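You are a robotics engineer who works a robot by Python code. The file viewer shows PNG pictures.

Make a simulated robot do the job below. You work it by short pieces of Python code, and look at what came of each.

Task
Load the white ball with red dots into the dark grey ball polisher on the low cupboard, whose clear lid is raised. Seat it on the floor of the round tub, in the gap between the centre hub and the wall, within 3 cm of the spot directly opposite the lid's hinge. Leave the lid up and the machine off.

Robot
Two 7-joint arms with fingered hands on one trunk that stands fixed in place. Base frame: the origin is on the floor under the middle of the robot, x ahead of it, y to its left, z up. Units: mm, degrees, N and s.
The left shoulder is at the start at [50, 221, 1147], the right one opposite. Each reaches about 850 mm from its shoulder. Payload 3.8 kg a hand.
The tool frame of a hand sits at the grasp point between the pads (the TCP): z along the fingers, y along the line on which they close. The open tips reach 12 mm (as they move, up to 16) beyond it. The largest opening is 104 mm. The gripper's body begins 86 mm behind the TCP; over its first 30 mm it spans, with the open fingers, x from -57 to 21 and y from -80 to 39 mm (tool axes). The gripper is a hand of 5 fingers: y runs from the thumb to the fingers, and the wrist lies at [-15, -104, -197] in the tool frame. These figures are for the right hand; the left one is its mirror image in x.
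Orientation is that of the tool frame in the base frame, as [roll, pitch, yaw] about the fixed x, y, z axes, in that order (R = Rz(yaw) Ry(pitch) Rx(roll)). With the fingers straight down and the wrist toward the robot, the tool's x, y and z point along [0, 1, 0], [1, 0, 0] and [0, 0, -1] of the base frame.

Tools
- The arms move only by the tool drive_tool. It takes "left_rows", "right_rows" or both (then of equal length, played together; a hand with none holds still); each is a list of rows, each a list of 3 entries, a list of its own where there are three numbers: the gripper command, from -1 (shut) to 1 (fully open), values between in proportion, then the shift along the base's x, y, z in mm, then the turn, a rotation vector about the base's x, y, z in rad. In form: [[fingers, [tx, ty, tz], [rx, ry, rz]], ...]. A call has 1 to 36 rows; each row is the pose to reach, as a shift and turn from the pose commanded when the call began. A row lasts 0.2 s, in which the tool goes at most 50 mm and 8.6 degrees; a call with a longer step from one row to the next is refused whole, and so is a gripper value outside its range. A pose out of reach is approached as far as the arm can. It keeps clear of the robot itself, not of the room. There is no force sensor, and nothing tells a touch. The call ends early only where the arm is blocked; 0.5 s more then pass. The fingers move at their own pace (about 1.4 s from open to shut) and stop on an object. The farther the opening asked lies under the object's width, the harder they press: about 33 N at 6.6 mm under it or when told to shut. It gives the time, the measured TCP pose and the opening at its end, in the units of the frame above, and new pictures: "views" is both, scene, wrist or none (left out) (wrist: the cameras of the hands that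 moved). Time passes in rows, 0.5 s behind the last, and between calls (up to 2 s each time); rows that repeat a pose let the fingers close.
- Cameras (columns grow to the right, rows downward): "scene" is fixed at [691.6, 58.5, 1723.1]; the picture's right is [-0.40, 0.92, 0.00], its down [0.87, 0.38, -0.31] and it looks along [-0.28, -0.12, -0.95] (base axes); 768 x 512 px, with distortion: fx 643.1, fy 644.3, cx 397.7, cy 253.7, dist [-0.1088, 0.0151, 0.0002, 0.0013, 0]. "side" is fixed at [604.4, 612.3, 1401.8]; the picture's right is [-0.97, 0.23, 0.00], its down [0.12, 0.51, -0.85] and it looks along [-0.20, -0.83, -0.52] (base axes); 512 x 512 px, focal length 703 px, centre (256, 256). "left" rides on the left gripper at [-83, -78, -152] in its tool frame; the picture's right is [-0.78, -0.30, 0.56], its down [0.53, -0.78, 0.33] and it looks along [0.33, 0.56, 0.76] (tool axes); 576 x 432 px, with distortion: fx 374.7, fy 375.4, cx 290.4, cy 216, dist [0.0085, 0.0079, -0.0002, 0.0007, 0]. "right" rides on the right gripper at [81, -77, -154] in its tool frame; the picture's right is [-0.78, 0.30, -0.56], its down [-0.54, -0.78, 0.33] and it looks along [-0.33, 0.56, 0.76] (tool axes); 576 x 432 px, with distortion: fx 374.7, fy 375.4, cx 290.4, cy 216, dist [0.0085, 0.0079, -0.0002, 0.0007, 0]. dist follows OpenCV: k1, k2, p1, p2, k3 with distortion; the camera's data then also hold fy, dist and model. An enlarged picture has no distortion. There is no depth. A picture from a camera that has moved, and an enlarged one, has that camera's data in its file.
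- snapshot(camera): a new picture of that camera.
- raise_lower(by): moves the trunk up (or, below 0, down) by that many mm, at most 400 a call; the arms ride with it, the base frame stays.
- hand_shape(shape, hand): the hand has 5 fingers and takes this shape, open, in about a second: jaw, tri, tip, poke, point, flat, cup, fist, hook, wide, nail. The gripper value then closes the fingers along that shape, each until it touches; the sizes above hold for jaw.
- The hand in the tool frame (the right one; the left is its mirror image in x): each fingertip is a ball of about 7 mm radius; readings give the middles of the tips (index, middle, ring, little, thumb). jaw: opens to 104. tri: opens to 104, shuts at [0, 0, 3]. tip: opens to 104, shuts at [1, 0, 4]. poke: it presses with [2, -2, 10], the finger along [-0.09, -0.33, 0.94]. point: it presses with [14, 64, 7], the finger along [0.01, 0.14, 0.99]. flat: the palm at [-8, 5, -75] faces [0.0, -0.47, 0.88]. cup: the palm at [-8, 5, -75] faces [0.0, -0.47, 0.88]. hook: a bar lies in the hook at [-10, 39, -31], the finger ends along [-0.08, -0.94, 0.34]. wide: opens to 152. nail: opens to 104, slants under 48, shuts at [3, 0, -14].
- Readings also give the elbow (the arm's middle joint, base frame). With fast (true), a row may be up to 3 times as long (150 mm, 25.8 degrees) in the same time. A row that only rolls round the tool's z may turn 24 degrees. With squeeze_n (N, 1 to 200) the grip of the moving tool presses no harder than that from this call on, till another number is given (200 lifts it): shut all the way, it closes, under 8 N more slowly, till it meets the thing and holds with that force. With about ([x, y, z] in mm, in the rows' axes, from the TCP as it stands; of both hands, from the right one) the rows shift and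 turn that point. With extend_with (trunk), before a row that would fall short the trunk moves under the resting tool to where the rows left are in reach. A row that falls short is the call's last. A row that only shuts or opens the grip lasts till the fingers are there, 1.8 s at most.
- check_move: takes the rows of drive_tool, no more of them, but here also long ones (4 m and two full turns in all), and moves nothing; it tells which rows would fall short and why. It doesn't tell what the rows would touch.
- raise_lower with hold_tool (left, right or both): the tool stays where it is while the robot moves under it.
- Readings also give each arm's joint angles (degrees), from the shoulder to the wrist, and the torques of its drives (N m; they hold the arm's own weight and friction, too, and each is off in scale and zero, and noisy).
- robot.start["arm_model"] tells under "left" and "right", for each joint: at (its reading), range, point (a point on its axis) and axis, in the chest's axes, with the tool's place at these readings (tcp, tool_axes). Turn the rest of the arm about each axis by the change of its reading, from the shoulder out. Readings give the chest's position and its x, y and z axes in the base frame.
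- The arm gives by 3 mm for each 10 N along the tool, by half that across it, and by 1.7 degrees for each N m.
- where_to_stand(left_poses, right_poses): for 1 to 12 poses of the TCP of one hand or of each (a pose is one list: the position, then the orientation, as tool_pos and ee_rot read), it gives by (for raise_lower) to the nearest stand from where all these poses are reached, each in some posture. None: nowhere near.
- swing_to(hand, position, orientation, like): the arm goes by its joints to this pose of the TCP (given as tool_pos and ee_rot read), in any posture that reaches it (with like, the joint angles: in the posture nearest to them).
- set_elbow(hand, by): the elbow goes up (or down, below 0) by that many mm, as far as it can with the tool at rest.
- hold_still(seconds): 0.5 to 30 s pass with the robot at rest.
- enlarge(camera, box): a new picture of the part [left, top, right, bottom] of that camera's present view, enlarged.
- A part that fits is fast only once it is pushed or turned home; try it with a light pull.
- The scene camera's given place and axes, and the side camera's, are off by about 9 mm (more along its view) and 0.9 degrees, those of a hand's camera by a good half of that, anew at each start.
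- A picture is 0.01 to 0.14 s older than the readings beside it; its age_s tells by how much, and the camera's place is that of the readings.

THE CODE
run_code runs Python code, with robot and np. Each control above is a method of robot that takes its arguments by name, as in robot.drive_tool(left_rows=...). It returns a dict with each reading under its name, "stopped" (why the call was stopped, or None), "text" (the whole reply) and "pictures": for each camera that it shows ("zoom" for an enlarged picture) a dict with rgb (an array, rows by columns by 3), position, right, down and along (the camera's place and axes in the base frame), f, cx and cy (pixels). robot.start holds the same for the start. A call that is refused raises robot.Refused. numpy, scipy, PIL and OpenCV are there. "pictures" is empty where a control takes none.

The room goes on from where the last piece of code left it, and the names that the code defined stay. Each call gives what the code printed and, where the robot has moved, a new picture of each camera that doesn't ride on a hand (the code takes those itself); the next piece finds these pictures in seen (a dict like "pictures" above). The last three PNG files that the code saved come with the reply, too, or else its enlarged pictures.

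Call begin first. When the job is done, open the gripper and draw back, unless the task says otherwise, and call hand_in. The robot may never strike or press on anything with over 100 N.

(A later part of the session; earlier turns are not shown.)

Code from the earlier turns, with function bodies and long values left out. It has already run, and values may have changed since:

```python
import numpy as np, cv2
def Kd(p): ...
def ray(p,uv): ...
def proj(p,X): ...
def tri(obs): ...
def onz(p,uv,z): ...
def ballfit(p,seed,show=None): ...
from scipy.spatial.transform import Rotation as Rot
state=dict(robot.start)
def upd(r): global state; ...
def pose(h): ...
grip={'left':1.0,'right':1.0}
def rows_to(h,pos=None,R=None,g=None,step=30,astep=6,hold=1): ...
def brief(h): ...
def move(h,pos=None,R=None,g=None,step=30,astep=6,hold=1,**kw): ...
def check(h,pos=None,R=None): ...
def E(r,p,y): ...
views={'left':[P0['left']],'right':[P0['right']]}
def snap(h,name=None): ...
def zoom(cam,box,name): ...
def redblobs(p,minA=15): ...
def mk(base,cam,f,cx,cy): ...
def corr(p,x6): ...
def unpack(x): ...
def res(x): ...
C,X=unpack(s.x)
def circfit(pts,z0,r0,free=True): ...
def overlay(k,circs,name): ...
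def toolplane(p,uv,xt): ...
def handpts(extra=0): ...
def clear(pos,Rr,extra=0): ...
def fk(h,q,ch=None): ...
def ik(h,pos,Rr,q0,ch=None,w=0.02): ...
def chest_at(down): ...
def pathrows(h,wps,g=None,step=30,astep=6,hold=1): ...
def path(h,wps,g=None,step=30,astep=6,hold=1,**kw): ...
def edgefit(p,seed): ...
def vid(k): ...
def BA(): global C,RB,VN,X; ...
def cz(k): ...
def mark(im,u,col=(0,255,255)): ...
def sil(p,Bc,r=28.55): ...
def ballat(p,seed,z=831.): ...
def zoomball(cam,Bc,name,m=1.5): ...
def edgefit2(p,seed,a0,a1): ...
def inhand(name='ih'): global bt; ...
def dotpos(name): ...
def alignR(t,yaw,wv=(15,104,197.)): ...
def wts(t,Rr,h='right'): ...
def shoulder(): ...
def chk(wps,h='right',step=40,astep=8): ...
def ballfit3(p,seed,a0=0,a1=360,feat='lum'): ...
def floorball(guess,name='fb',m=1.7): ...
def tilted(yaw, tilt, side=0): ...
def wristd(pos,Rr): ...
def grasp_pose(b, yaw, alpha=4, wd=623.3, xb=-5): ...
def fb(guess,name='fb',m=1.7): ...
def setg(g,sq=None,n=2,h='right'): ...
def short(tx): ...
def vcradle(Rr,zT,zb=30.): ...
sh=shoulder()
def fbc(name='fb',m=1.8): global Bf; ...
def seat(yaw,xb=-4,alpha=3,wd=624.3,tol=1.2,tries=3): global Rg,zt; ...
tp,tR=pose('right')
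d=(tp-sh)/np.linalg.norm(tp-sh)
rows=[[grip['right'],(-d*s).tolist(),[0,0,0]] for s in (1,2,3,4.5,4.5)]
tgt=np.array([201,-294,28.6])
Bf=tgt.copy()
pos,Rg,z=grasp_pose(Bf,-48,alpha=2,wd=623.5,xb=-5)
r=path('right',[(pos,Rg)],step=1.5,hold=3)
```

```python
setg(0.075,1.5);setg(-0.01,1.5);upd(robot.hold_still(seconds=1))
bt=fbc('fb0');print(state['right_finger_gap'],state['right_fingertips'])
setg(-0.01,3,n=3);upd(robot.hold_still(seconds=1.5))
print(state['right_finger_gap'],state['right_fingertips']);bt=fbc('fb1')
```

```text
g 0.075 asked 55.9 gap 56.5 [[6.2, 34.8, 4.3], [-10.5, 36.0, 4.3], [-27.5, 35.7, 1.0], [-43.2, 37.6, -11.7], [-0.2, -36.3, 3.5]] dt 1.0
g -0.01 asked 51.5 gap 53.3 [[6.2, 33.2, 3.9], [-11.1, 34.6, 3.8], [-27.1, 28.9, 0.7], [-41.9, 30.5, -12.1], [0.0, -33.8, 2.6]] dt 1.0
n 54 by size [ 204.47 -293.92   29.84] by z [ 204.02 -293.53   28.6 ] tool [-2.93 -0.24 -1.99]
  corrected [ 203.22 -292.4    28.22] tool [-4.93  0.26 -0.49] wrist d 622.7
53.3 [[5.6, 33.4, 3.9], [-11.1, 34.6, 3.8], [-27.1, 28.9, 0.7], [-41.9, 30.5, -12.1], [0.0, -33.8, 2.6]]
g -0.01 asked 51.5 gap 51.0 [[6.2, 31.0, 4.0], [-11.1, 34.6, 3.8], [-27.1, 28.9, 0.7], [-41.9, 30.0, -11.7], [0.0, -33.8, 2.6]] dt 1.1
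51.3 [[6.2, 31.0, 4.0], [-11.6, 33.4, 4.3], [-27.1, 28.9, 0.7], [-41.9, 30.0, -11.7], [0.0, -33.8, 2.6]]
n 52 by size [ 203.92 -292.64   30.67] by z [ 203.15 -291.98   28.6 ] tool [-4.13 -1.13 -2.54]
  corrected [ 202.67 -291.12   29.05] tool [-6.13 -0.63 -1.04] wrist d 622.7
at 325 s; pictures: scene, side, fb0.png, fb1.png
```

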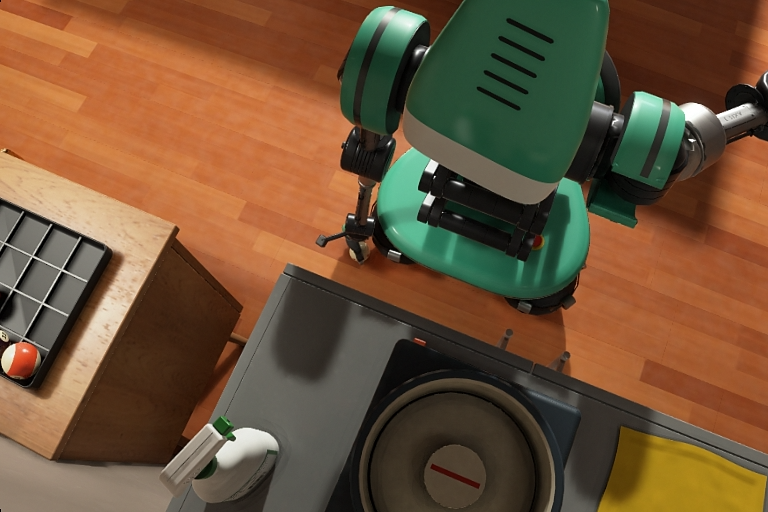

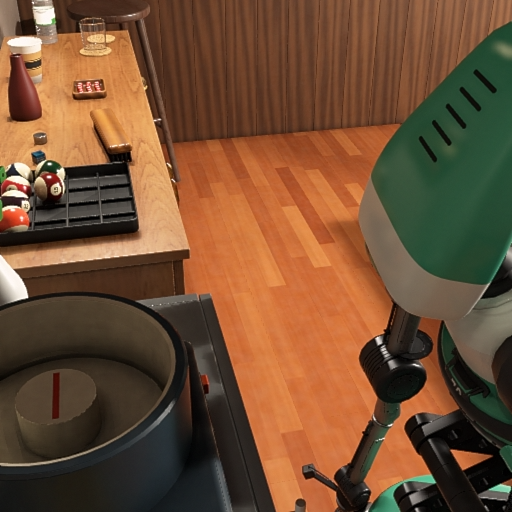

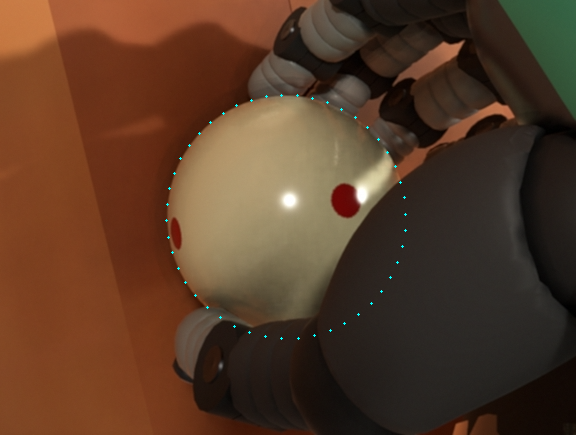

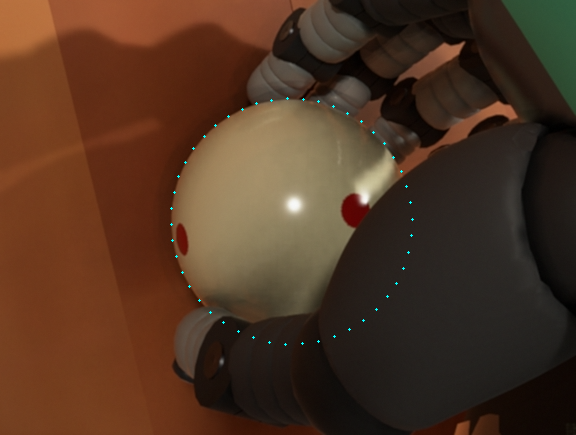

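```python
setg(-0.075,3,n=3);upd(robot.hold_still(seconds=1.5))
print(state['right_finger_gap'],state['right_fingertips']);bt=fbc('fb0')
if abs(bt[0]+6)<3:
    setg(-0.075,4.5,n=3);upd(robot.hold_still(seconds=1.5))
    print(state['right_finger_gap'],state['right_fingertips']);bt=fbc('fb1')
```

```text
g -0.075 asked 48.1 gap 49.9 [[5.6, 30.8, 3.6], [-11.6, 33.4, 4.3], [-28.2, 30.0, 0.0], [-41.9, 30.0, -11.7], [0.4, -32.7, 2.8]] dt 0.9
49.9 [[5.6, 30.8, 3.6], [-11.6, 33.4, 4.3], [-28.2, 30.0, 0.0], [-41.9, 30.0, -11.7], [0.4, -32.7, 2.8]]
n 48 by size [ 202.92 -291.33   30.91] by z [ 202.05 -290.56   28.6 ] tool [-5.76 -1.31 -2.75]
  corrected [ 201.67 -289.8    29.29] tool [-7.76 -0.81 -1.25] wrist d 622.7
g -0.075 asked 48.1 gap 44.8 [[6.1, 29.6, 3.7], [-10.5, 31.0, 3.9], [-27.0, 29.0, -0.3], [-42.4, 28.8, -11.9], [-1.6, -28.1, 3.5]] dt 1.1
47.4 [[6.7, 30.9, 4.6], [-10.5, 31.0, 3.9], [-26.5, 30.6, 0.2], [-43.3, 34.7, -11.8], [-0.7, -32.2, 3.5]]
n 18 by size [ 214.08 -301.48   58.28] by z [ 203.03 -291.92   28.6 ] tool [  9.9  -13.48 -26.87]
Traceback (most recent call last):
  File "code81", line 6, in <module>
    print(state['right_finger_gap'],state['right_fingertips']);bt=fbc('fb1')
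                                                                  ~~~^^^^^^^
  File "code69", line 10, in fbc
    a=fb(Bf,name,m);tp,tR=pose('right');Bf=a+tR.apply(BIAS);bt=tR.inv().apply(Bf-tp);print('  corrected',Bf,'tool',bt,'wrist d',round(wristd(tp,tR),1));return bt
  File "code57", line 4, in fb
    assert np.linalg.norm(a-np.array(guess))<25, 'bad fit'
           ^^^^^^^^^^^^^^^^^^^^^^^^^^^^^^^^^^^^
AssertionError: bad fit
at 330 s; pictures: scene, side, fb0.png, fb1.png
```

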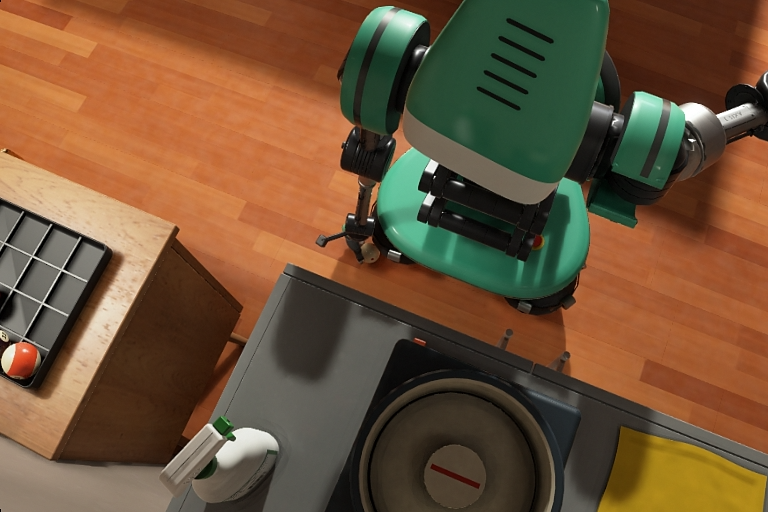

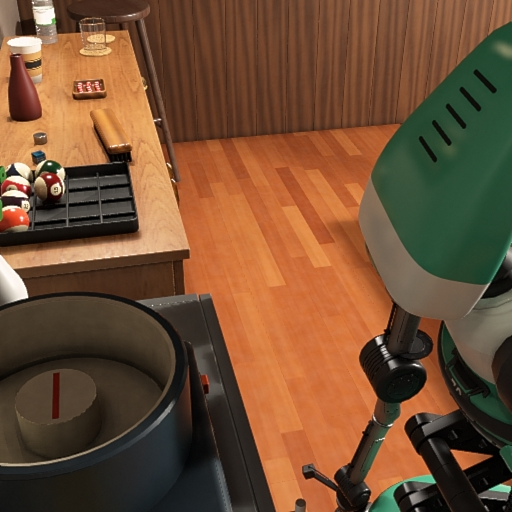

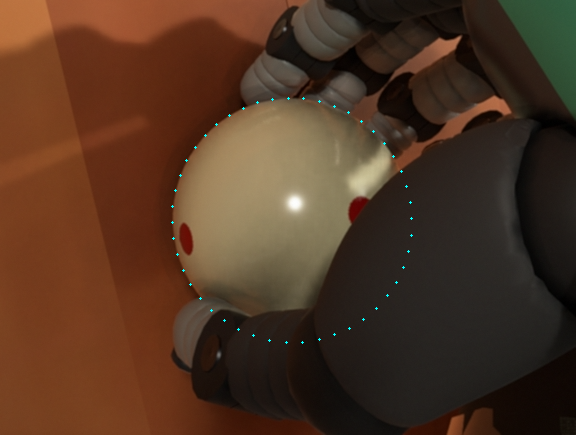

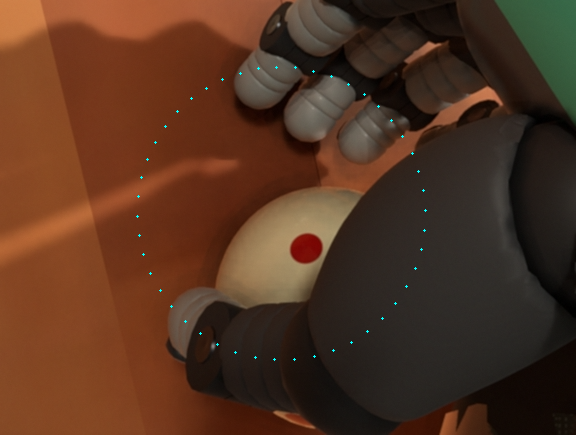

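```python
tp,tR=pose('right');zt=tR.apply([0,0,1]);xt=tR.apply([1,0,0])
path('right',[(tp-zt*8+xt*10,tR),(tp-zt*45+xt*25,tR),(tp-zt*80+xt*20,tR)],step=8,hold=1)
snap('right','a.png')
zoom('scene',[320,200,440,300],'F6')
```

```text
right pos [194.4, -333.2, 99.1] rot [-155.3, -2.6, -45.9] gap 47.4 elbow [27.2, -270.4, 606.3] q [-0.6, 9.6, 1.5, 64.9, -1.4, -41.0, 140.4] stopped None
view right 21
at 333 s; pictures: scene, side, a.png, F6.png
```

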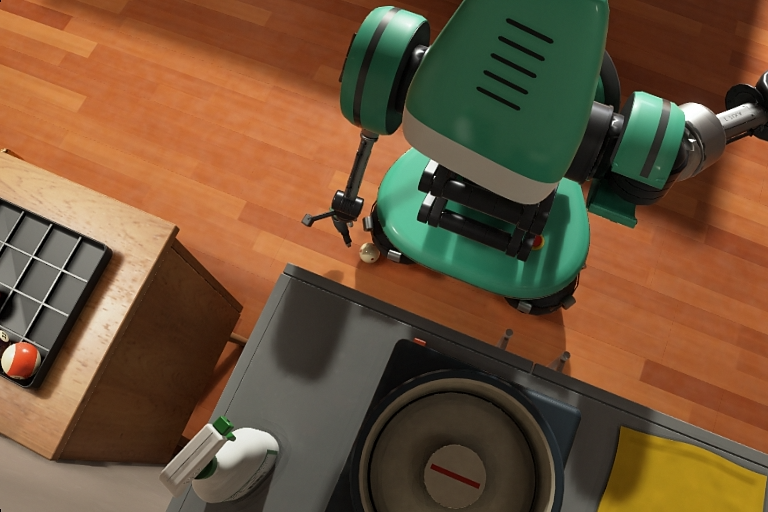

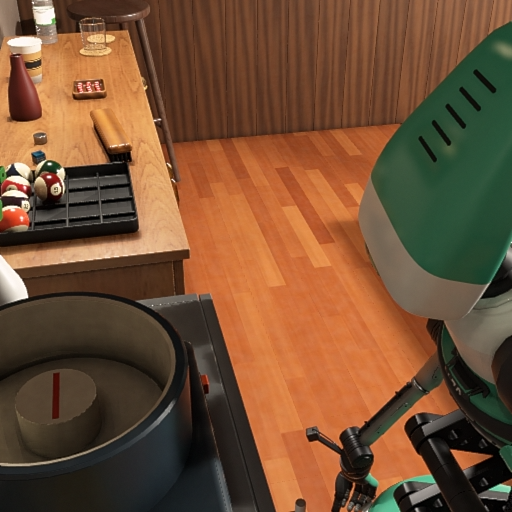

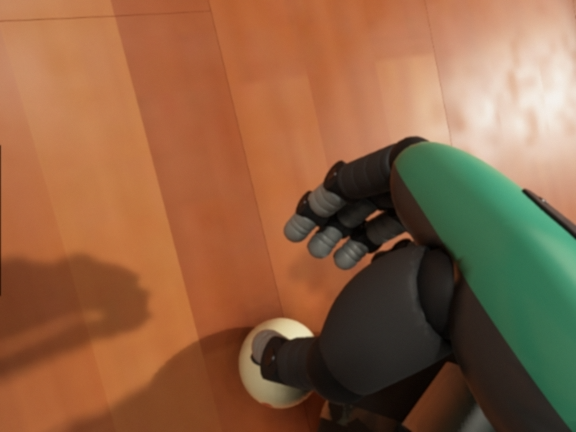

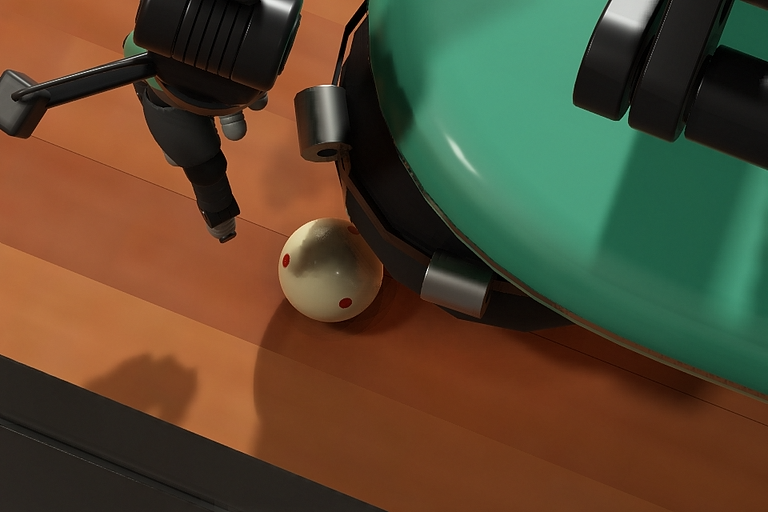

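```python
ps=cz('F6');s=sil(ps,np.array([195,-265,28.6]));lo=s.min(0);hi=s.max(0);print((lo+hi)/2)
Bs=onz(ps,(330.5,270),28.6);print('scene',Bs)
pr=corr(views['right'][-1],C['right']);Br=onz(pr,(280,363),30.5);print('hand',Br)
tp,tR=pose('right')
path('right',[([260,-370,150],tilted(0,20))],astep=7,hold=0)
upd(robot.hand_shape(shape='point',hand='right'));grip['right']=1.0;print(state['right_fingertips'])
```

```text
[320.73 271.89]
scene [ 191.94 -260.44   28.6 ]
hand [ 196.64 -266.21   30.5 ]
right pos [260.2, -369.0, 149.2] rot [-160.0, 0.2, 0.3] gap 47.4 elbow [40.7, -345.8, 630.4] q [-0.5, 26.7, -10.9, 77.9, 0.8, -47.4, 112.1] stopped None
[[14.0, 66.6, -2.1], [-9.4, -7.7, -53.6], [-25.6, -9.2, -58.6], [-38.4, -10.8, -61.5], [18.6, 31.6, -26.2]]
at 337 s; pictures: scene, side
```

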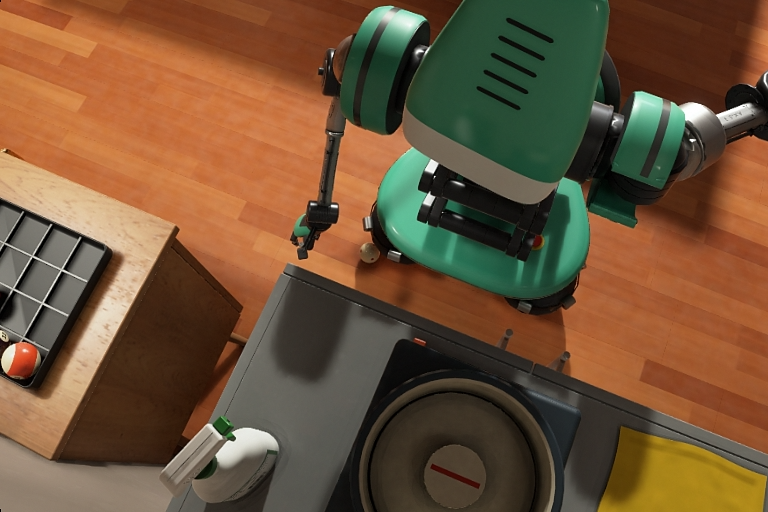

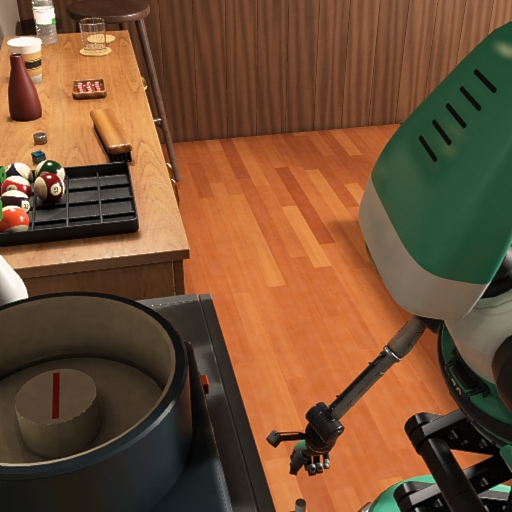

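```python
Bf=np.array([195,-264,28.6]);TIP=np.array([14,66.6,-2.1]);WR=np.array([-15,-104,-197.])
def tip_pose(tip,yaw,lean_az,wd=617,tipv=None):
    tipv=TIP if tipv is None else tipv
    tip=np.array(tip,float);L=np.linalg.norm(tipv-WR);s_=shoulder()
    h=np.array([np.cos(np.radians(lean_az)),np.sin(np.radians(lean_az)),0])
    best=None
    for a in np.radians(np.arange(-15,60,0.25)):
        w=tip+L*(h*np.sin(a)+np.array([0,0,np.cos(a)]))
        if np.linalg.norm(w-s_)<=wd: best=(a,w)
    if best is None: return None
    a,w=best;d=(tip-w)/L;R0=E(180,0,yaw);v=R0.apply((tipv-WR)/L);ax=np.cross(v,d)
    Rr=Rot.from_rotvec(ax/np.linalg.norm(ax)*np.arccos(v@d))*R0
    return tip-Rr.apply(tipv),Rr,np.degrees(a)
for az in (45,65):
  for yaw in (-45,0,45,200,225,270):
    tip=Bf+[34*np.cos(np.radians(az)),34*np.sin(np.radians(az)),18]
    pos,Rr,a=tip_pose(tip,yaw,-25)
    ws=[([300,-340,170],tilted(yaw/2,25)),(pos+[60,-25,70],Rr),(pos+[30,0,25],Rr),(pos,Rr)]
    n,tx=chk(ws,step=15,astep=8)
    print(az,yaw,round(a),'cam',(pos+Rr.apply([81,-77,-154])).round(0),'thumb',(pos+Rr.apply([18.6,31.6,-26.2])-Bf).round(0),n,short(tx))
```

```text
45 -45 26 cam [ 353. -340.  189.] thumb [53. 16. 49.] 19 every row is in reach
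45 0 26 cam [ 382. -276.  190.] thumb [50. 26. 52.] 19 every row is in reach
45 45 26 cam [ 355. -207.  216.] thumb [40. 30. 57.] 18 every row is in reach
45 200 26 cam [ 228. -329.  247.] thumb [37.  3. 53.] 34  row 24, 25, 26, 27, 28, 29, 30, 31, 32, 33, 34 (row 24: the arm would meet the robot's body
45 225 26 cam [ 248. -351.  234.] thumb [41.  3. 51.] 20  row 13, 14, 15, 16, 17, 18, 19, 20 (row 13: the arm would meet the robot's body; short by 2
45 270 26 cam [ 299. -366.  208.] thumb [49.  7. 48.] 22  row 13, 14, 15, 16, 17 (row 13: the arm would meet the robot's body; short by 2.0 mm and 64
65 -45 27 cam [ 345. -335.  186.] thumb [44. 23. 48.] 19  row 19 (row 19: the arm would meet the robot's body; short by 8.0 mm and 0.0 degrees; no cl
65 0 27 cam [ 374. -271.  187.] thumb [41. 33. 51.] 20 every row is in reach
65 45 27 cam [ 348. -201.  214.] thumb [31. 37. 57.] 19 every row is in reach
65 200 27 cam [ 222. -323.  246.] thumb [28. 10. 53.] 34  row 24, 25, 26, 27, 28, 29, 30, 31, 32, 33, 34 (row 24: the arm would meet the robot's body
65 225 27 cam [ 241. -346.  232.] thumb [32. 10. 50.] 20  row 13, 14, 15, 16, 17, 18, 19, 20 (row 13: the arm would meet the robot's body; short by 2
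65 270 27 cam [ 291. -360.  206.] thumb [40. 14. 48.] 22  row 13, 14, 15, 16, 17 (row 13: the arm would meet the robot's body; short by 2.0 mm and 64
at 337 s; pictures: scene, side
```

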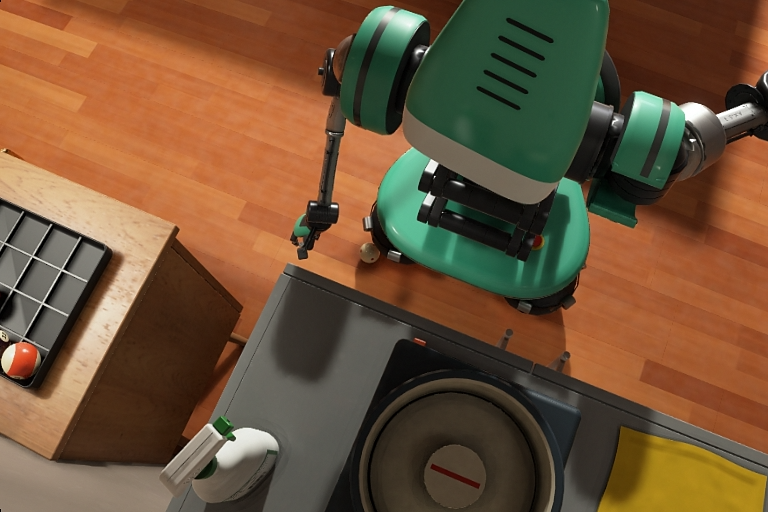

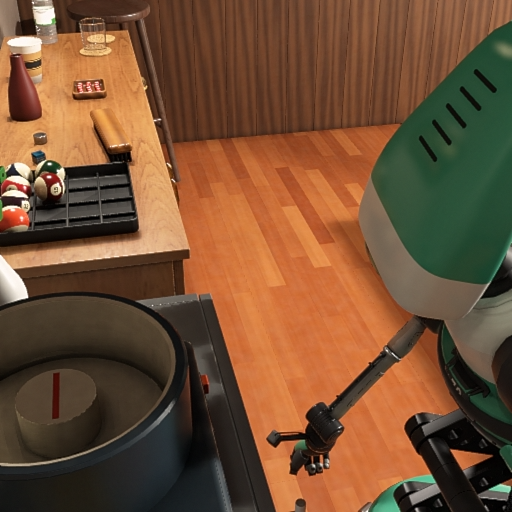

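```python
az=75;uu=np.array([np.cos(np.radians(az)),np.sin(np.radians(az)),0])
tip=Bf+uu*35+[0,0,19]
pos,Rq,a=tip_pose(tip,35,-25)
ws=[([300,-340,170],tilted(20,35)),(pos+[60,-10,60],Rq),(pos+[25,0,15],Rq),(pos,Rq)]
print(chk(ws+[(pos-uu*35,Rq)],step=15,astep=8))
path('right',ws[:3],step=15,astep=7,hold=2)
Bm=floorball(Bf,'fb0');snap('right','a.png')
tp,tR=pose('right');print('tip',tp+tR.apply(TIP))
```

```text
(23, 'every row is in reach')
right pos [218.5, -202.3, 125.4] rot [-113.5, 20.4, 39.2] gap 96.0 elbow [190.2, -285.8, 584.5] q [33.2, 16.5, -33.3, 35.5, 46.7, -65.0, 52.5] stopped None
n 62 by size [ 191.39 -264.03   25.87] by z [ 194.05 -263.27   28.6 ] tool [-21.56 116.98  17.38]
view right 22
tip [ 230.4  -229.35   64.06]
at 341 s; pictures: scene, side, fb0.png, a.png
```

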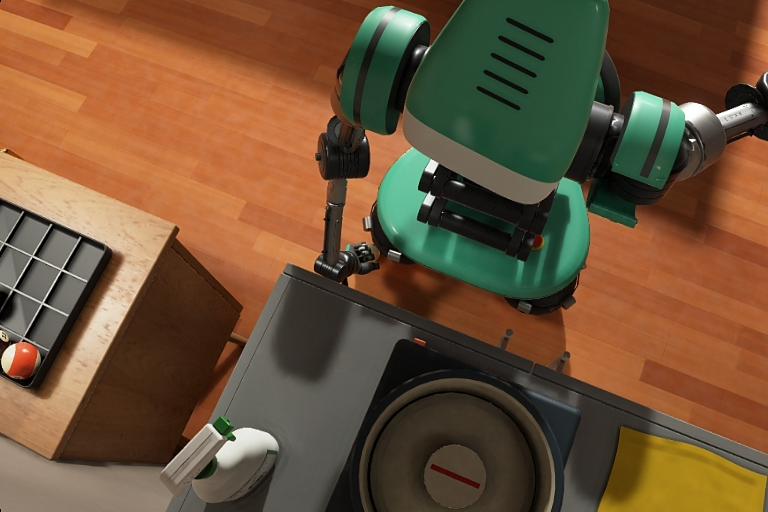

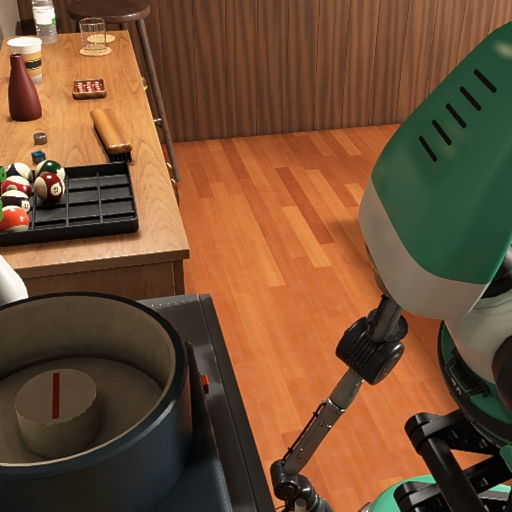

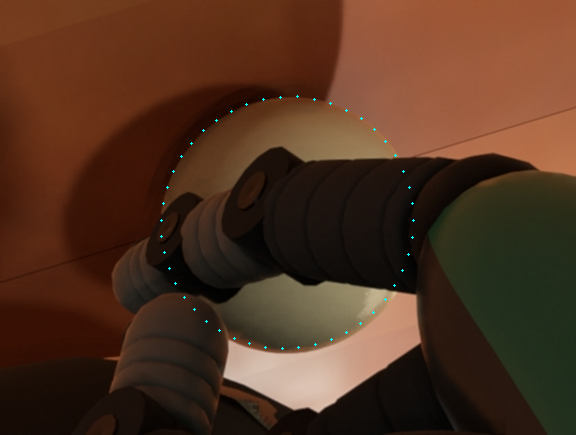

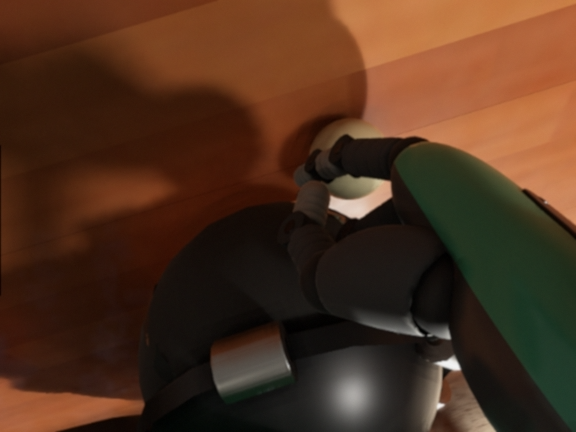

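```python
path('right',[(pos,Rq)],step=5,hold=1)
tp,tR=pose('right');print('tip',tp+tR.apply(TIP))
path('right',[(pos-uu*30+[0,-2,-2],Rq)],step=2.5,hold=2)
tp,tR=pose('right');print('tip',tp+tR.apply(TIP))
path('right',[(tp+[15,8,12],Rq),(tp+[50,0,50],Rq),([290,-340,170],tilted(20,35)),([230,-340,130],tilted(-30,22))],step=15,astep=7,hold=1)
zoom('scene',[310,200,430,300],'F6')
snap('right','a.png')
```

```text
right pos [190.3, -203.2, 109.5] rot [-113.3, 20.2, 39.1] gap 96.0 elbow [196.4, -273.8, 581.5] q [34.2, 13.6, -32.7, 26.5, 47.2, -59.6, 47.9] stopped None
tip [ 202.16 -229.99   48.04]
right pos [185.0, -233.8, 107.1] rot [-113.3, 20.2, 39.1] gap 96.0 elbow [207.7, -275.6, 587.7] q [37.0, 13.7, -30.8, 18.5, 49.1, -57.6, 41.0] stopped None
tip [ 196.86 -260.59   45.64]
right pos [228.7, -341.9, 130.3] rot [-157.9, 0.3, -29.9] gap 96.0 elbow [33.1, -304.7, 613.8] q [-0.6, 17.0, -4.7, 73.7, 1.1, -50.5, 131.1] stopped None
view right 23
at 351 s; pictures: scene, side, F6.png, a.png
```

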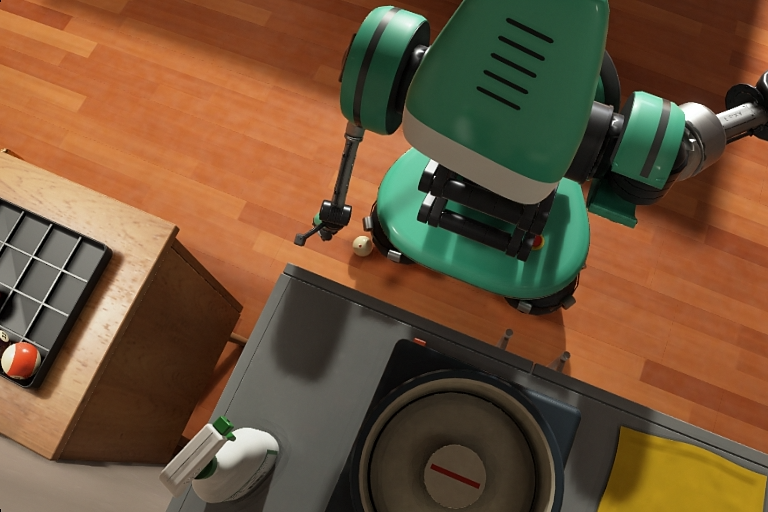

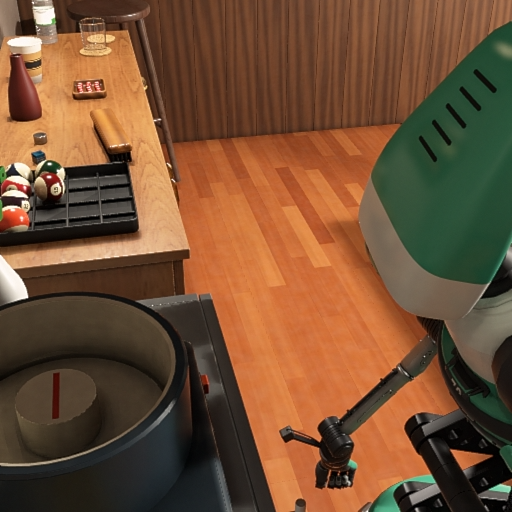

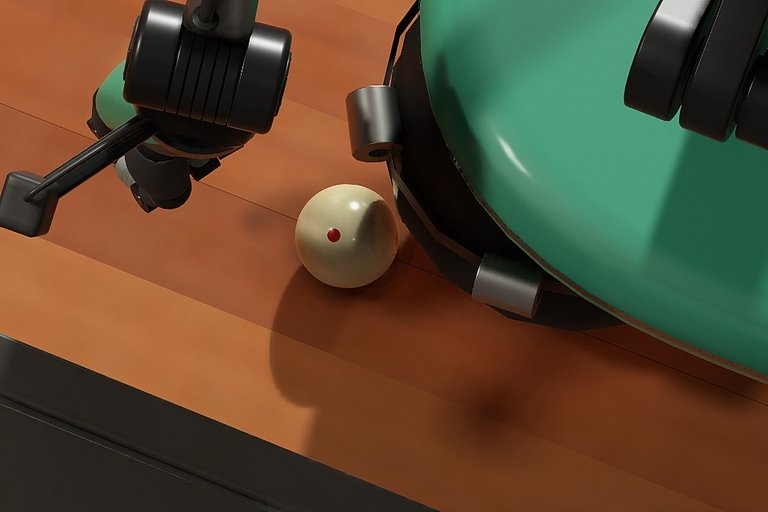

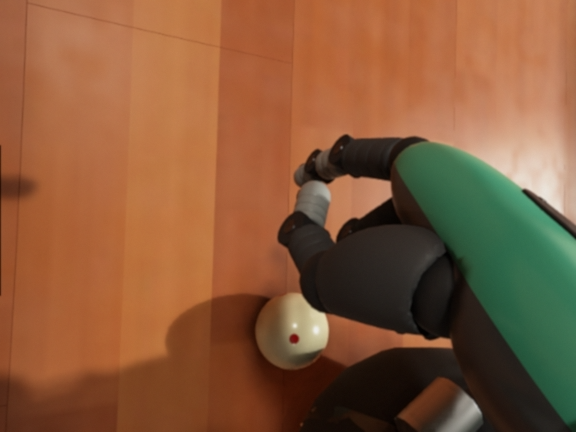

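```python
g0=onz(cz('F6'),(346.5,236),28.6)+[3,-4,0];print(g0)
upd(robot.hand_shape(shape='jaw',hand='right'));grip['right']=1.0;setg(0.3,1.5)
Bf=g0;bt=fbc('fb0')
for yaw in (-20,-35,-50,-65):
    for al in (3,6):
        pos,Rr,z=grasp_pose(Bf,yaw,alpha=al,wd=623.3,xb=-2.5)
        n,tx=chk([(pos-Rr.apply([0,0,60])+Rr.apply([10,0,0]),Rr),(pos,Rr)],step=10)
        print(yaw,al,round(z,1),n,short(tx))
```

```text
[ 184.31 -290.31   28.6 ]
g 0.3 asked 67.6 gap 67.3 [[6.0, 40.8, 3.8], [-11.5, 41.0, 4.3], [-27.8, 41.3, 0.3], [-42.4, 44.0, -13.6], [0.8, -42.3, 2.1]] dt 1.8
n 70 by size [ 186.4  -289.7    31.45] by z [ 185.08 -288.85   28.6 ] tool [-62.35  14.91 101.21]
  corrected [ 184.71 -288.61   29.88] tool [-64.35  15.41 102.71] wrist d 530.6
-20 3 -4.1 14  row 11, 12, 13, 14 (row 11: the arm would meet the robot's body; short by 9.0 mm and 0.0 de
-20 6 -2.7 14  row 9, 10, 11, 12, 13, 14 (row 9: the arm would meet the robot's body; short by 6.0 mm and 
-35 3 -4.1 15  row 12, 13, 14, 15 (row 12: the arm would meet the robot's body; short by 7.0 mm and 0.0 de
-35 6 -2.7 15  row 11, 12, 13, 14, 15 (row 11: the arm would meet the robot's body; short by 10.0 mm and 0
-50 3 -4.1 15  row 12, 13, 14, 15 (row 12: the arm would meet the robot's body; short by 7.0 mm and 0.0 de
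-50 6 -2.7 15  row 11, 12, 13, 14, 15 (row 11: the arm would meet the robot's body; short by 4.0 mm and 0.
-65 3 -4.1 16  row 11, 12, 13, 14, 15, 16 (row 11: the arm would meet the robot's body; short by 11.0 mm a
-65 6 -2.6 16  row 10, 11, 12, 13, 14, 15, 16 (row 10: the arm would meet the robot's body; short by 7.0 m
at 354 s; pictures: scene, side, fb0.png
```

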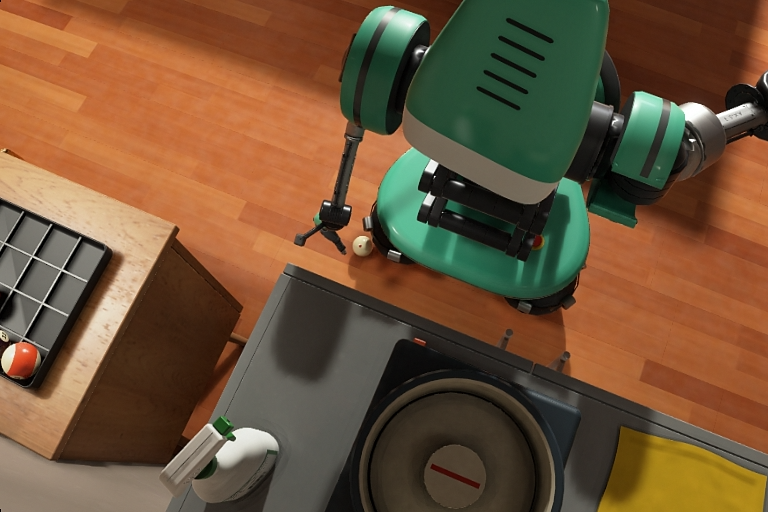

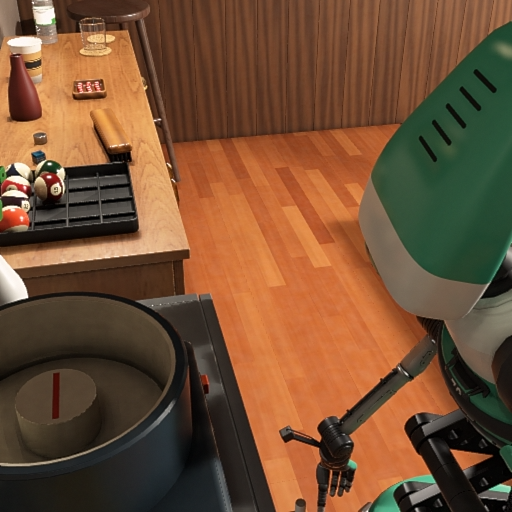

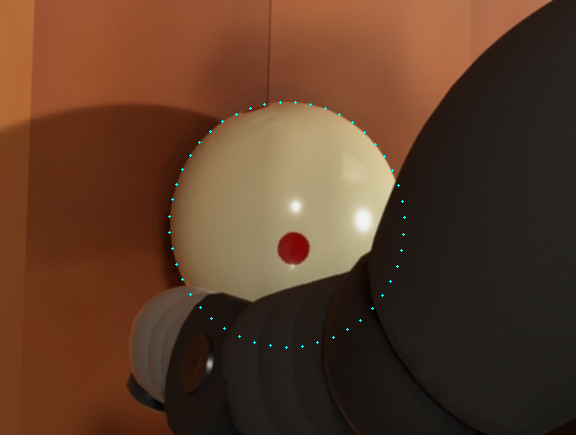

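```python
Bf[2]=28.6
def grasp_pose(b,yaw,alpha=4,wd=623.3,xb=-5,side=0):
    Rr=alignR(b,yaw)*Rot.from_euler('x',-alpha,degrees=True)*Rot.from_euler('y',-side,degrees=True)
    z=0.
    for it in range(20):
        pos=np.array(b)-Rr.apply([xb,0,z]);z+=(wristd(pos,Rr)-wd)
    return pos,Rr,z
for yaw in (-20,-40,-60):
    for side in (4,8,12):
        pos,Rr,z=grasp_pose(Bf,yaw,alpha=3,wd=623.3,xb=-2.5,side=side)
        n,tx=chk([(pos-Rr.apply([0,0,60])+Rr.apply([10,0,0]),Rr),(pos,Rr)],step=10)
        print(yaw,side,round(z,1),'g_tool',Rr.inv().apply([0,0,-1]),(pos+Rr.apply([[6,38,4],[-11,38,4],[-27,38,0]]))[:,2].round(1),n,short(tx)[:80])
```

```text
-20 4 -1.9 g_tool [0.07 0.36 0.93] [ 8.8 10.  14.9] 14  row 14 (row 14: the arm would meet the robot's body; short by 7.0 mm and 0.0 de
-20 8 0.3 g_tool [0.14 0.36 0.92] [10.3 12.7 18.5] 14 every row is in reach
-20 12 4.0 g_tool [0.2  0.36 0.91] [13.2 16.6 23.4] 13 every row is in reach
-40 4 -1.9 g_tool [0.05 0.38 0.92] [ 8.2  9.1 13.6] 15 every row is in reach
-40 8 0.3 g_tool [0.12 0.38 0.92] [ 9.7 11.7 17.2] 14 every row is in reach
-40 12 4.0 g_tool [0.18 0.38 0.91] [12.5 15.6 22.1] 14 every row is in reach
-60 4 -1.9 g_tool [0.04 0.41 0.91] [ 7.3  8.  12.4] 15 every row is in reach
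-60 8 0.3 g_tool [0.11 0.41 0.91] [ 8.8 10.6 15.9] 15 every row is in reach
-60 12 3.9 g_tool [0.17 0.41 0.9 ] [11.5 14.4 20.7] 15 every row is in reach
at 354 s; pictures: scene, side
```

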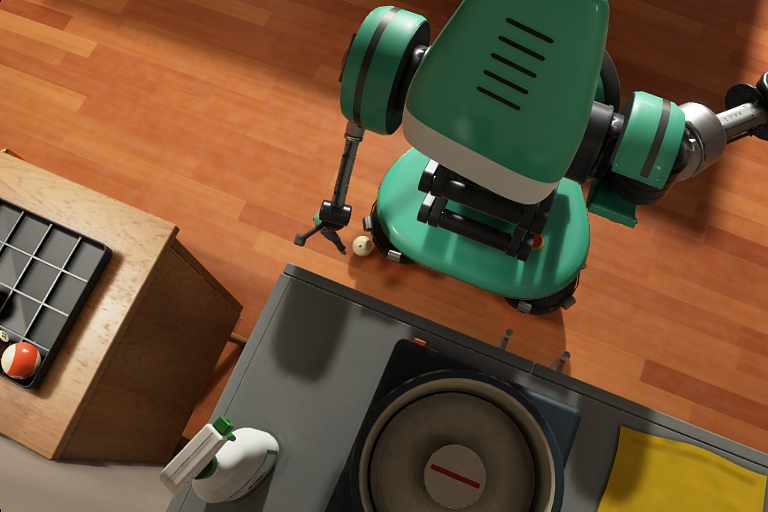

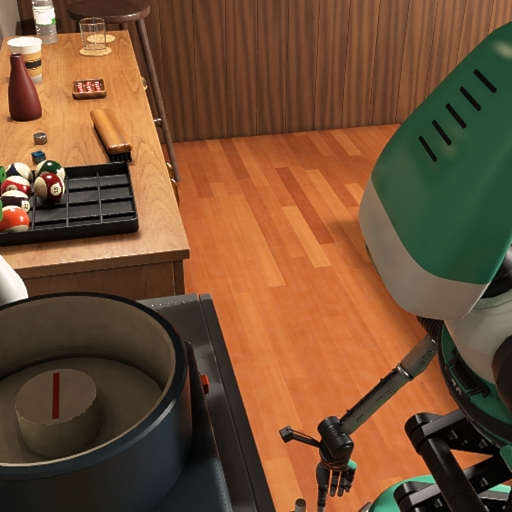

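```python
YAW,SIDE=-42,4
pos,Rg,z=grasp_pose(Bf,YAW,alpha=3,wd=621,xb=-2,side=SIDE);zt=Rg.apply([0,0,1]);xt=Rg.apply([1,0,0])
path('right',[(pos-zt*75+xt*15,Rg),(pos-zt*48+xt*4,Rg)],step=12,astep=6,hold=2)
bt=fbc('fb0')
pos,Rg,z=grasp_pose(Bf,YAW,alpha=3,wd=620,xb=-2,side=SIDE)
r=path('right',[(pos-zt*25,Rg),(pos,Rg)],step=6,hold=2);print([l for l in r['text'].split('\n') if 'short' in l])
bt=fbc('fb1')
pos,Rg,z=grasp_pose(Bf,YAW,alpha=3,wd=623.5,xb=-2,side=SIDE);print(z,(pos+Rg.apply([[6,41,4],[-11,41,4]]))[:,2])
setg(0.2,1.5)
r=path('right',[(pos,Rg)],step=1.5,hold=3);print([l for l in r['text'].split('\n') if 'short' in l])
bt=fbc('fb2')
```

```text
right pos [180.9, -308.0, 71.5] rot [-157.3, 2.7, -38.5] gap 67.3 elbow [58.0, -271.3, 595.8] q [6.0, 10.5, -5.3, 53.6, -0.8, -40.1, 137.3] stopped None
n 126 by size [ 184.51 -290.71   30.46] by z [ 183.84 -290.14   28.6 ] tool [-6.    1.41 44.25]
  corrected [ 182.96 -289.33   28.98] tool [-8.    1.91 45.75] wrist d 580.7
right pos [183.5, -292.5, 33.0] rot [-157.3, 3.7, -38.1] gap 67.3 elbow [138.5, -251.3, 578.4] q [22.1, 6.5, -6.1, 23.9, -4.6, -27.3, 138.3] stopped None
[]
n 93 by size [ 185.2  -290.47   30.48] by z [ 184.3  -289.91   28.6 ] tool [ 0.25 -1.47  3.34]
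  corrected [ 183.62 -289.08   29.03] tool [-1.75 -0.97  4.84] wrist d 619.3
-0.5586565092930869 [8.65 9.54]
g 0.2 asked 62.4 gap 62.5 [[6.8, 37.4, 3.9], [-11.0, 38.1, 4.3], [-28.0, 39.2, 0.3], [-42.7, 40.9, -11.5], [0.2, -39.1, 3.1]] dt 1.1
right pos [185.2, -291.3, 27.1] rot [-157.1, 3.9, -38.0] gap 62.8 elbow [179.9, -246.6, 577.9] q [30.6, 5.6, -6.8, 8.1, -5.0, -19.9, 138.8] stopped None
[]
n 76 by size [ 184.21 -290.41   30.91] by z [ 183.05 -289.71   28.6 ] tool [-1.58 -1.53 -3.39]
  corrected [ 182.63 -289.02   29.48] tool [-3.58 -1.03 -1.89] wrist d 622.5
at 361 s; pictures: scene, side, fb0.png, fb1.png, fb2.png
```

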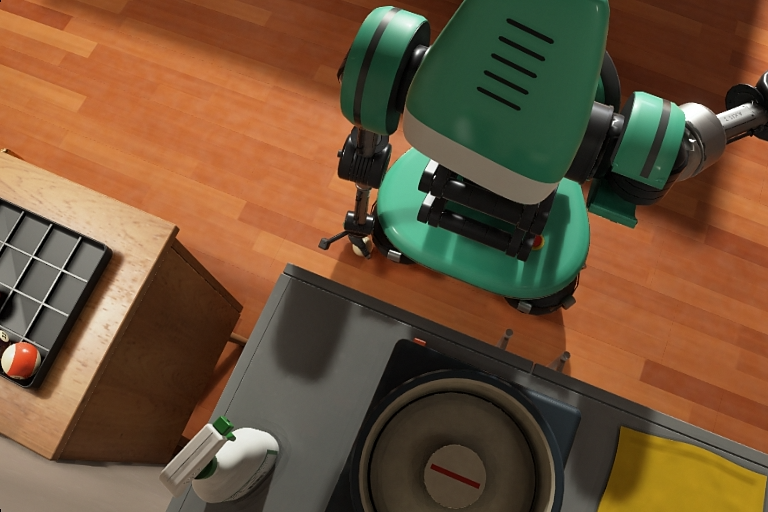

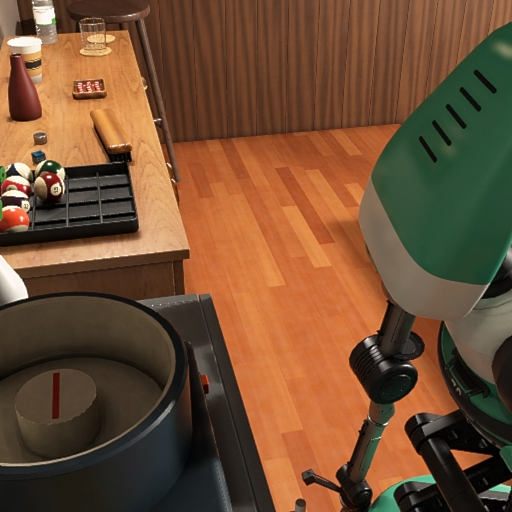

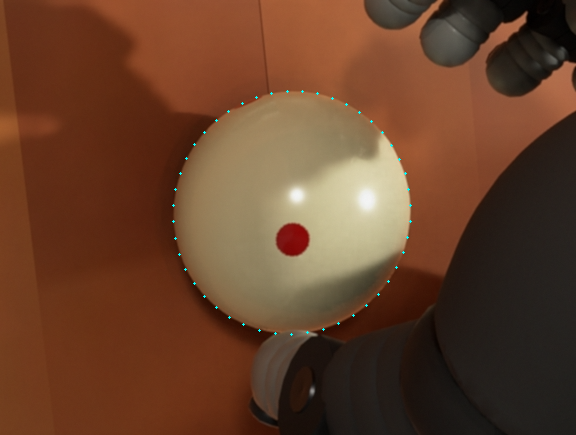

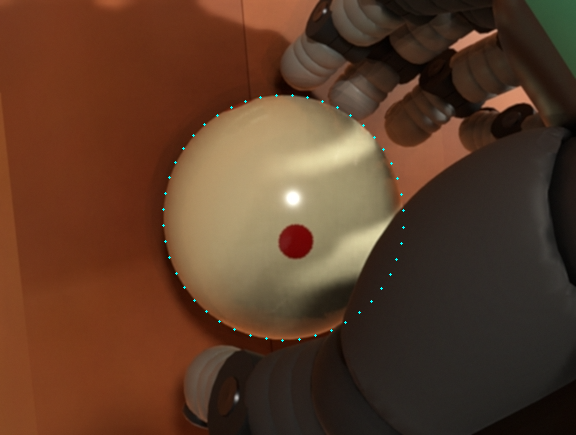

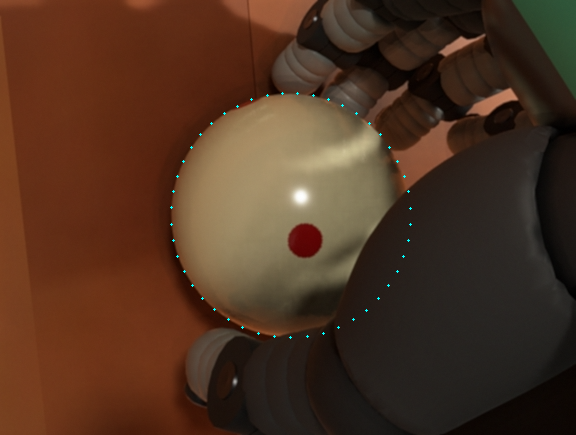

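```python
def nudge(dt,h='right',n=2,hold=2):
    tp,tR=pose(h);dv=tR.apply(np.array(dt,float))
    rows=[[grip[h],(dv*i/n).tolist(),[0,0,0]] for i in range(1,n+1)];rows+=[rows[-1]]*hold
    r=upd(robot.drive_tool(**{h+'_rows':rows}));brief(h);s=[l for l in r['text'].split('\n') if 'short' in l]
    if s: print(s)
nudge([-2.4,-0.6,0]);bt=fbc('fb0')
```

```text
right pos [185.3, -291.4, 27.1] rot [-157.1, 3.8, -38.0] gap 62.8 elbow [179.9, -246.6, 577.9] q [30.6, 5.6, -6.8, 8.1, -5.1, -19.9, 138.9] stopped None
n 75 by size [ 184.14 -290.38   30.69] by z [ 183.1  -289.74   28.6 ] tool [-1.77 -1.44 -3.17]
  corrected [ 182.57 -288.99   29.25] tool [-3.77 -0.94 -1.67] wrist d 622.5
at 362 s; pictures: scene, side, fb0.png
```

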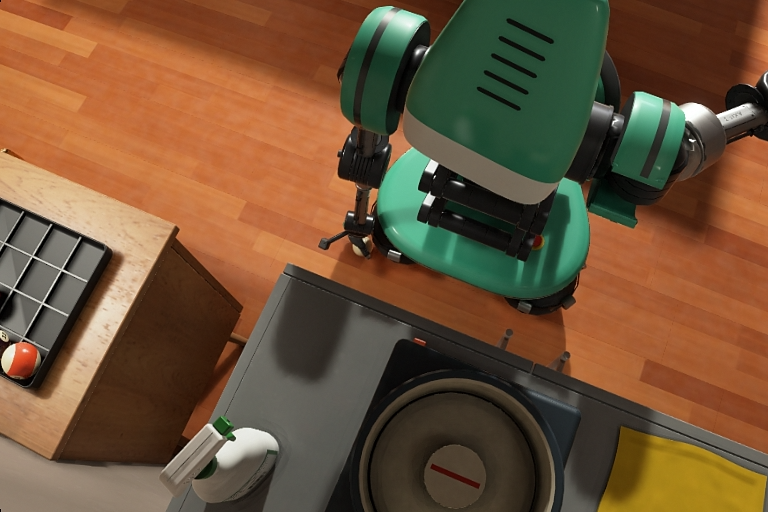

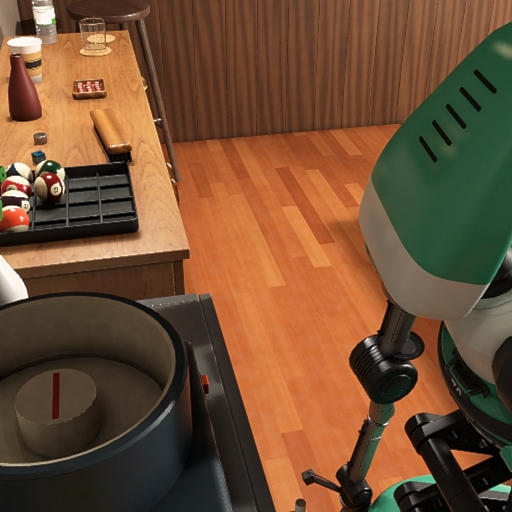

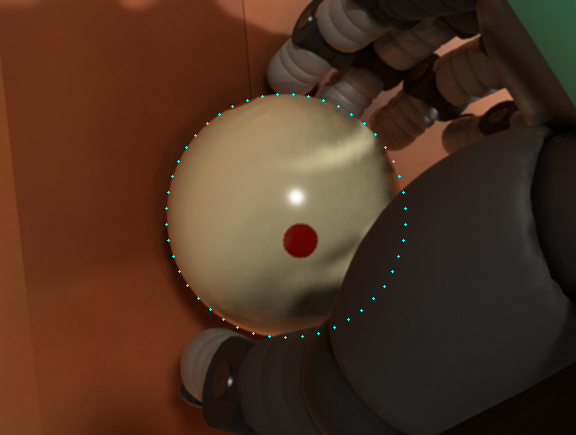

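```python
nudge([-1.5,0,-0.3]);bt=fbc('fb0');print(state['right_joint torques'],state['right_fingertips'])
```

```text
right pos [185.2, -291.1, 27.6] rot [-156.9, 3.9, -38.2] gap 62.8 elbow [189.9, -243.0, 577.7] q [32.1, 5.4, -6.7, 5.2, -5.7, -18.4, 139.2] stopped None
n 78 by size [ 184.25 -290.48   31.03] by z [ 183.04 -289.75   28.6 ] tool [-1.36 -1.23 -3.12]
  corrected [ 182.68 -289.08   29.6 ] tool [-3.36 -0.73 -1.62] wrist d 621.9
[0.15, -6.52, -0.2, 0.57, 1.02, 0.05, 0.27] [[6.8, 37.4, 3.9], [-11.0, 38.1, 4.3], [-28.0, 39.2, 0.3], [-42.7, 40.9, -11.5], [0.2, -39.1, 3.1]]
at 363 s; pictures: scene, side, fb0.png
```

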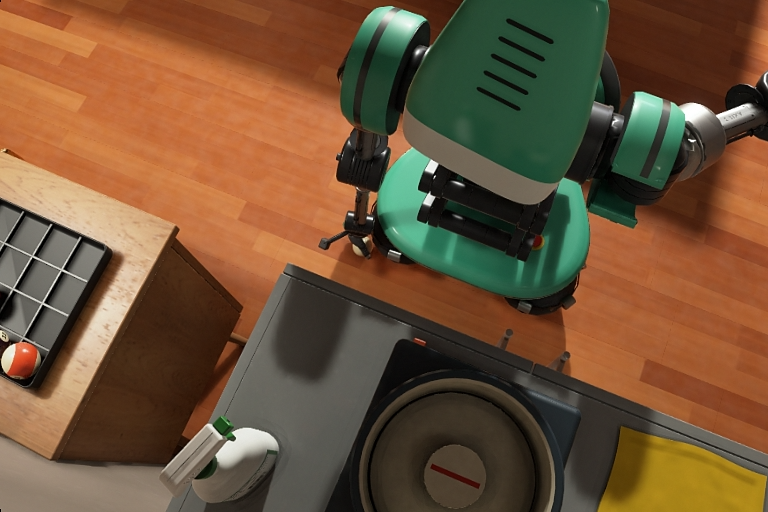

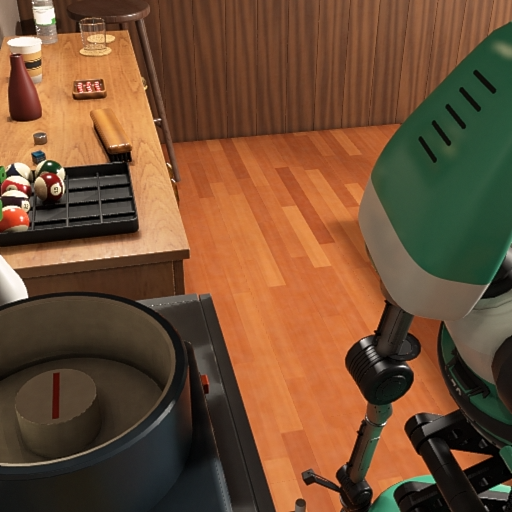

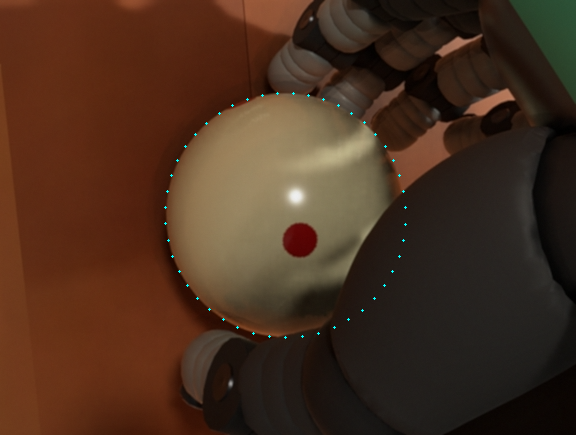

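```python
nudge([6,0,-3]);print(state['right_joint torques']);bt=fbc('fb0')
zoom('scene',[320,130,440,290],'F7')
```

```text
right pos [189.1, -294.3, 28.8] rot [-157.5, 2.7, -38.7] gap 62.5 elbow [153.7, -248.0, 576.9] q [25.0, 6.0, -5.8, 19.1, -7.2, -24.9, 141.1] stopped None
[-0.1, -0.01, -1.03, 2.18, 0.28, -0.32, 0.03]
n 69 by size [ 185.69 -290.25   30.42] by z [ 184.76 -289.7    28.6 ] tool [-5.27 -1.47 -0.88]
  corrected [ 184.14 -288.87   28.94] tool [-7.27 -0.97  0.62] wrist d 620.6
at 364 s; pictures: scene, side, fb0.png, F7.png
```

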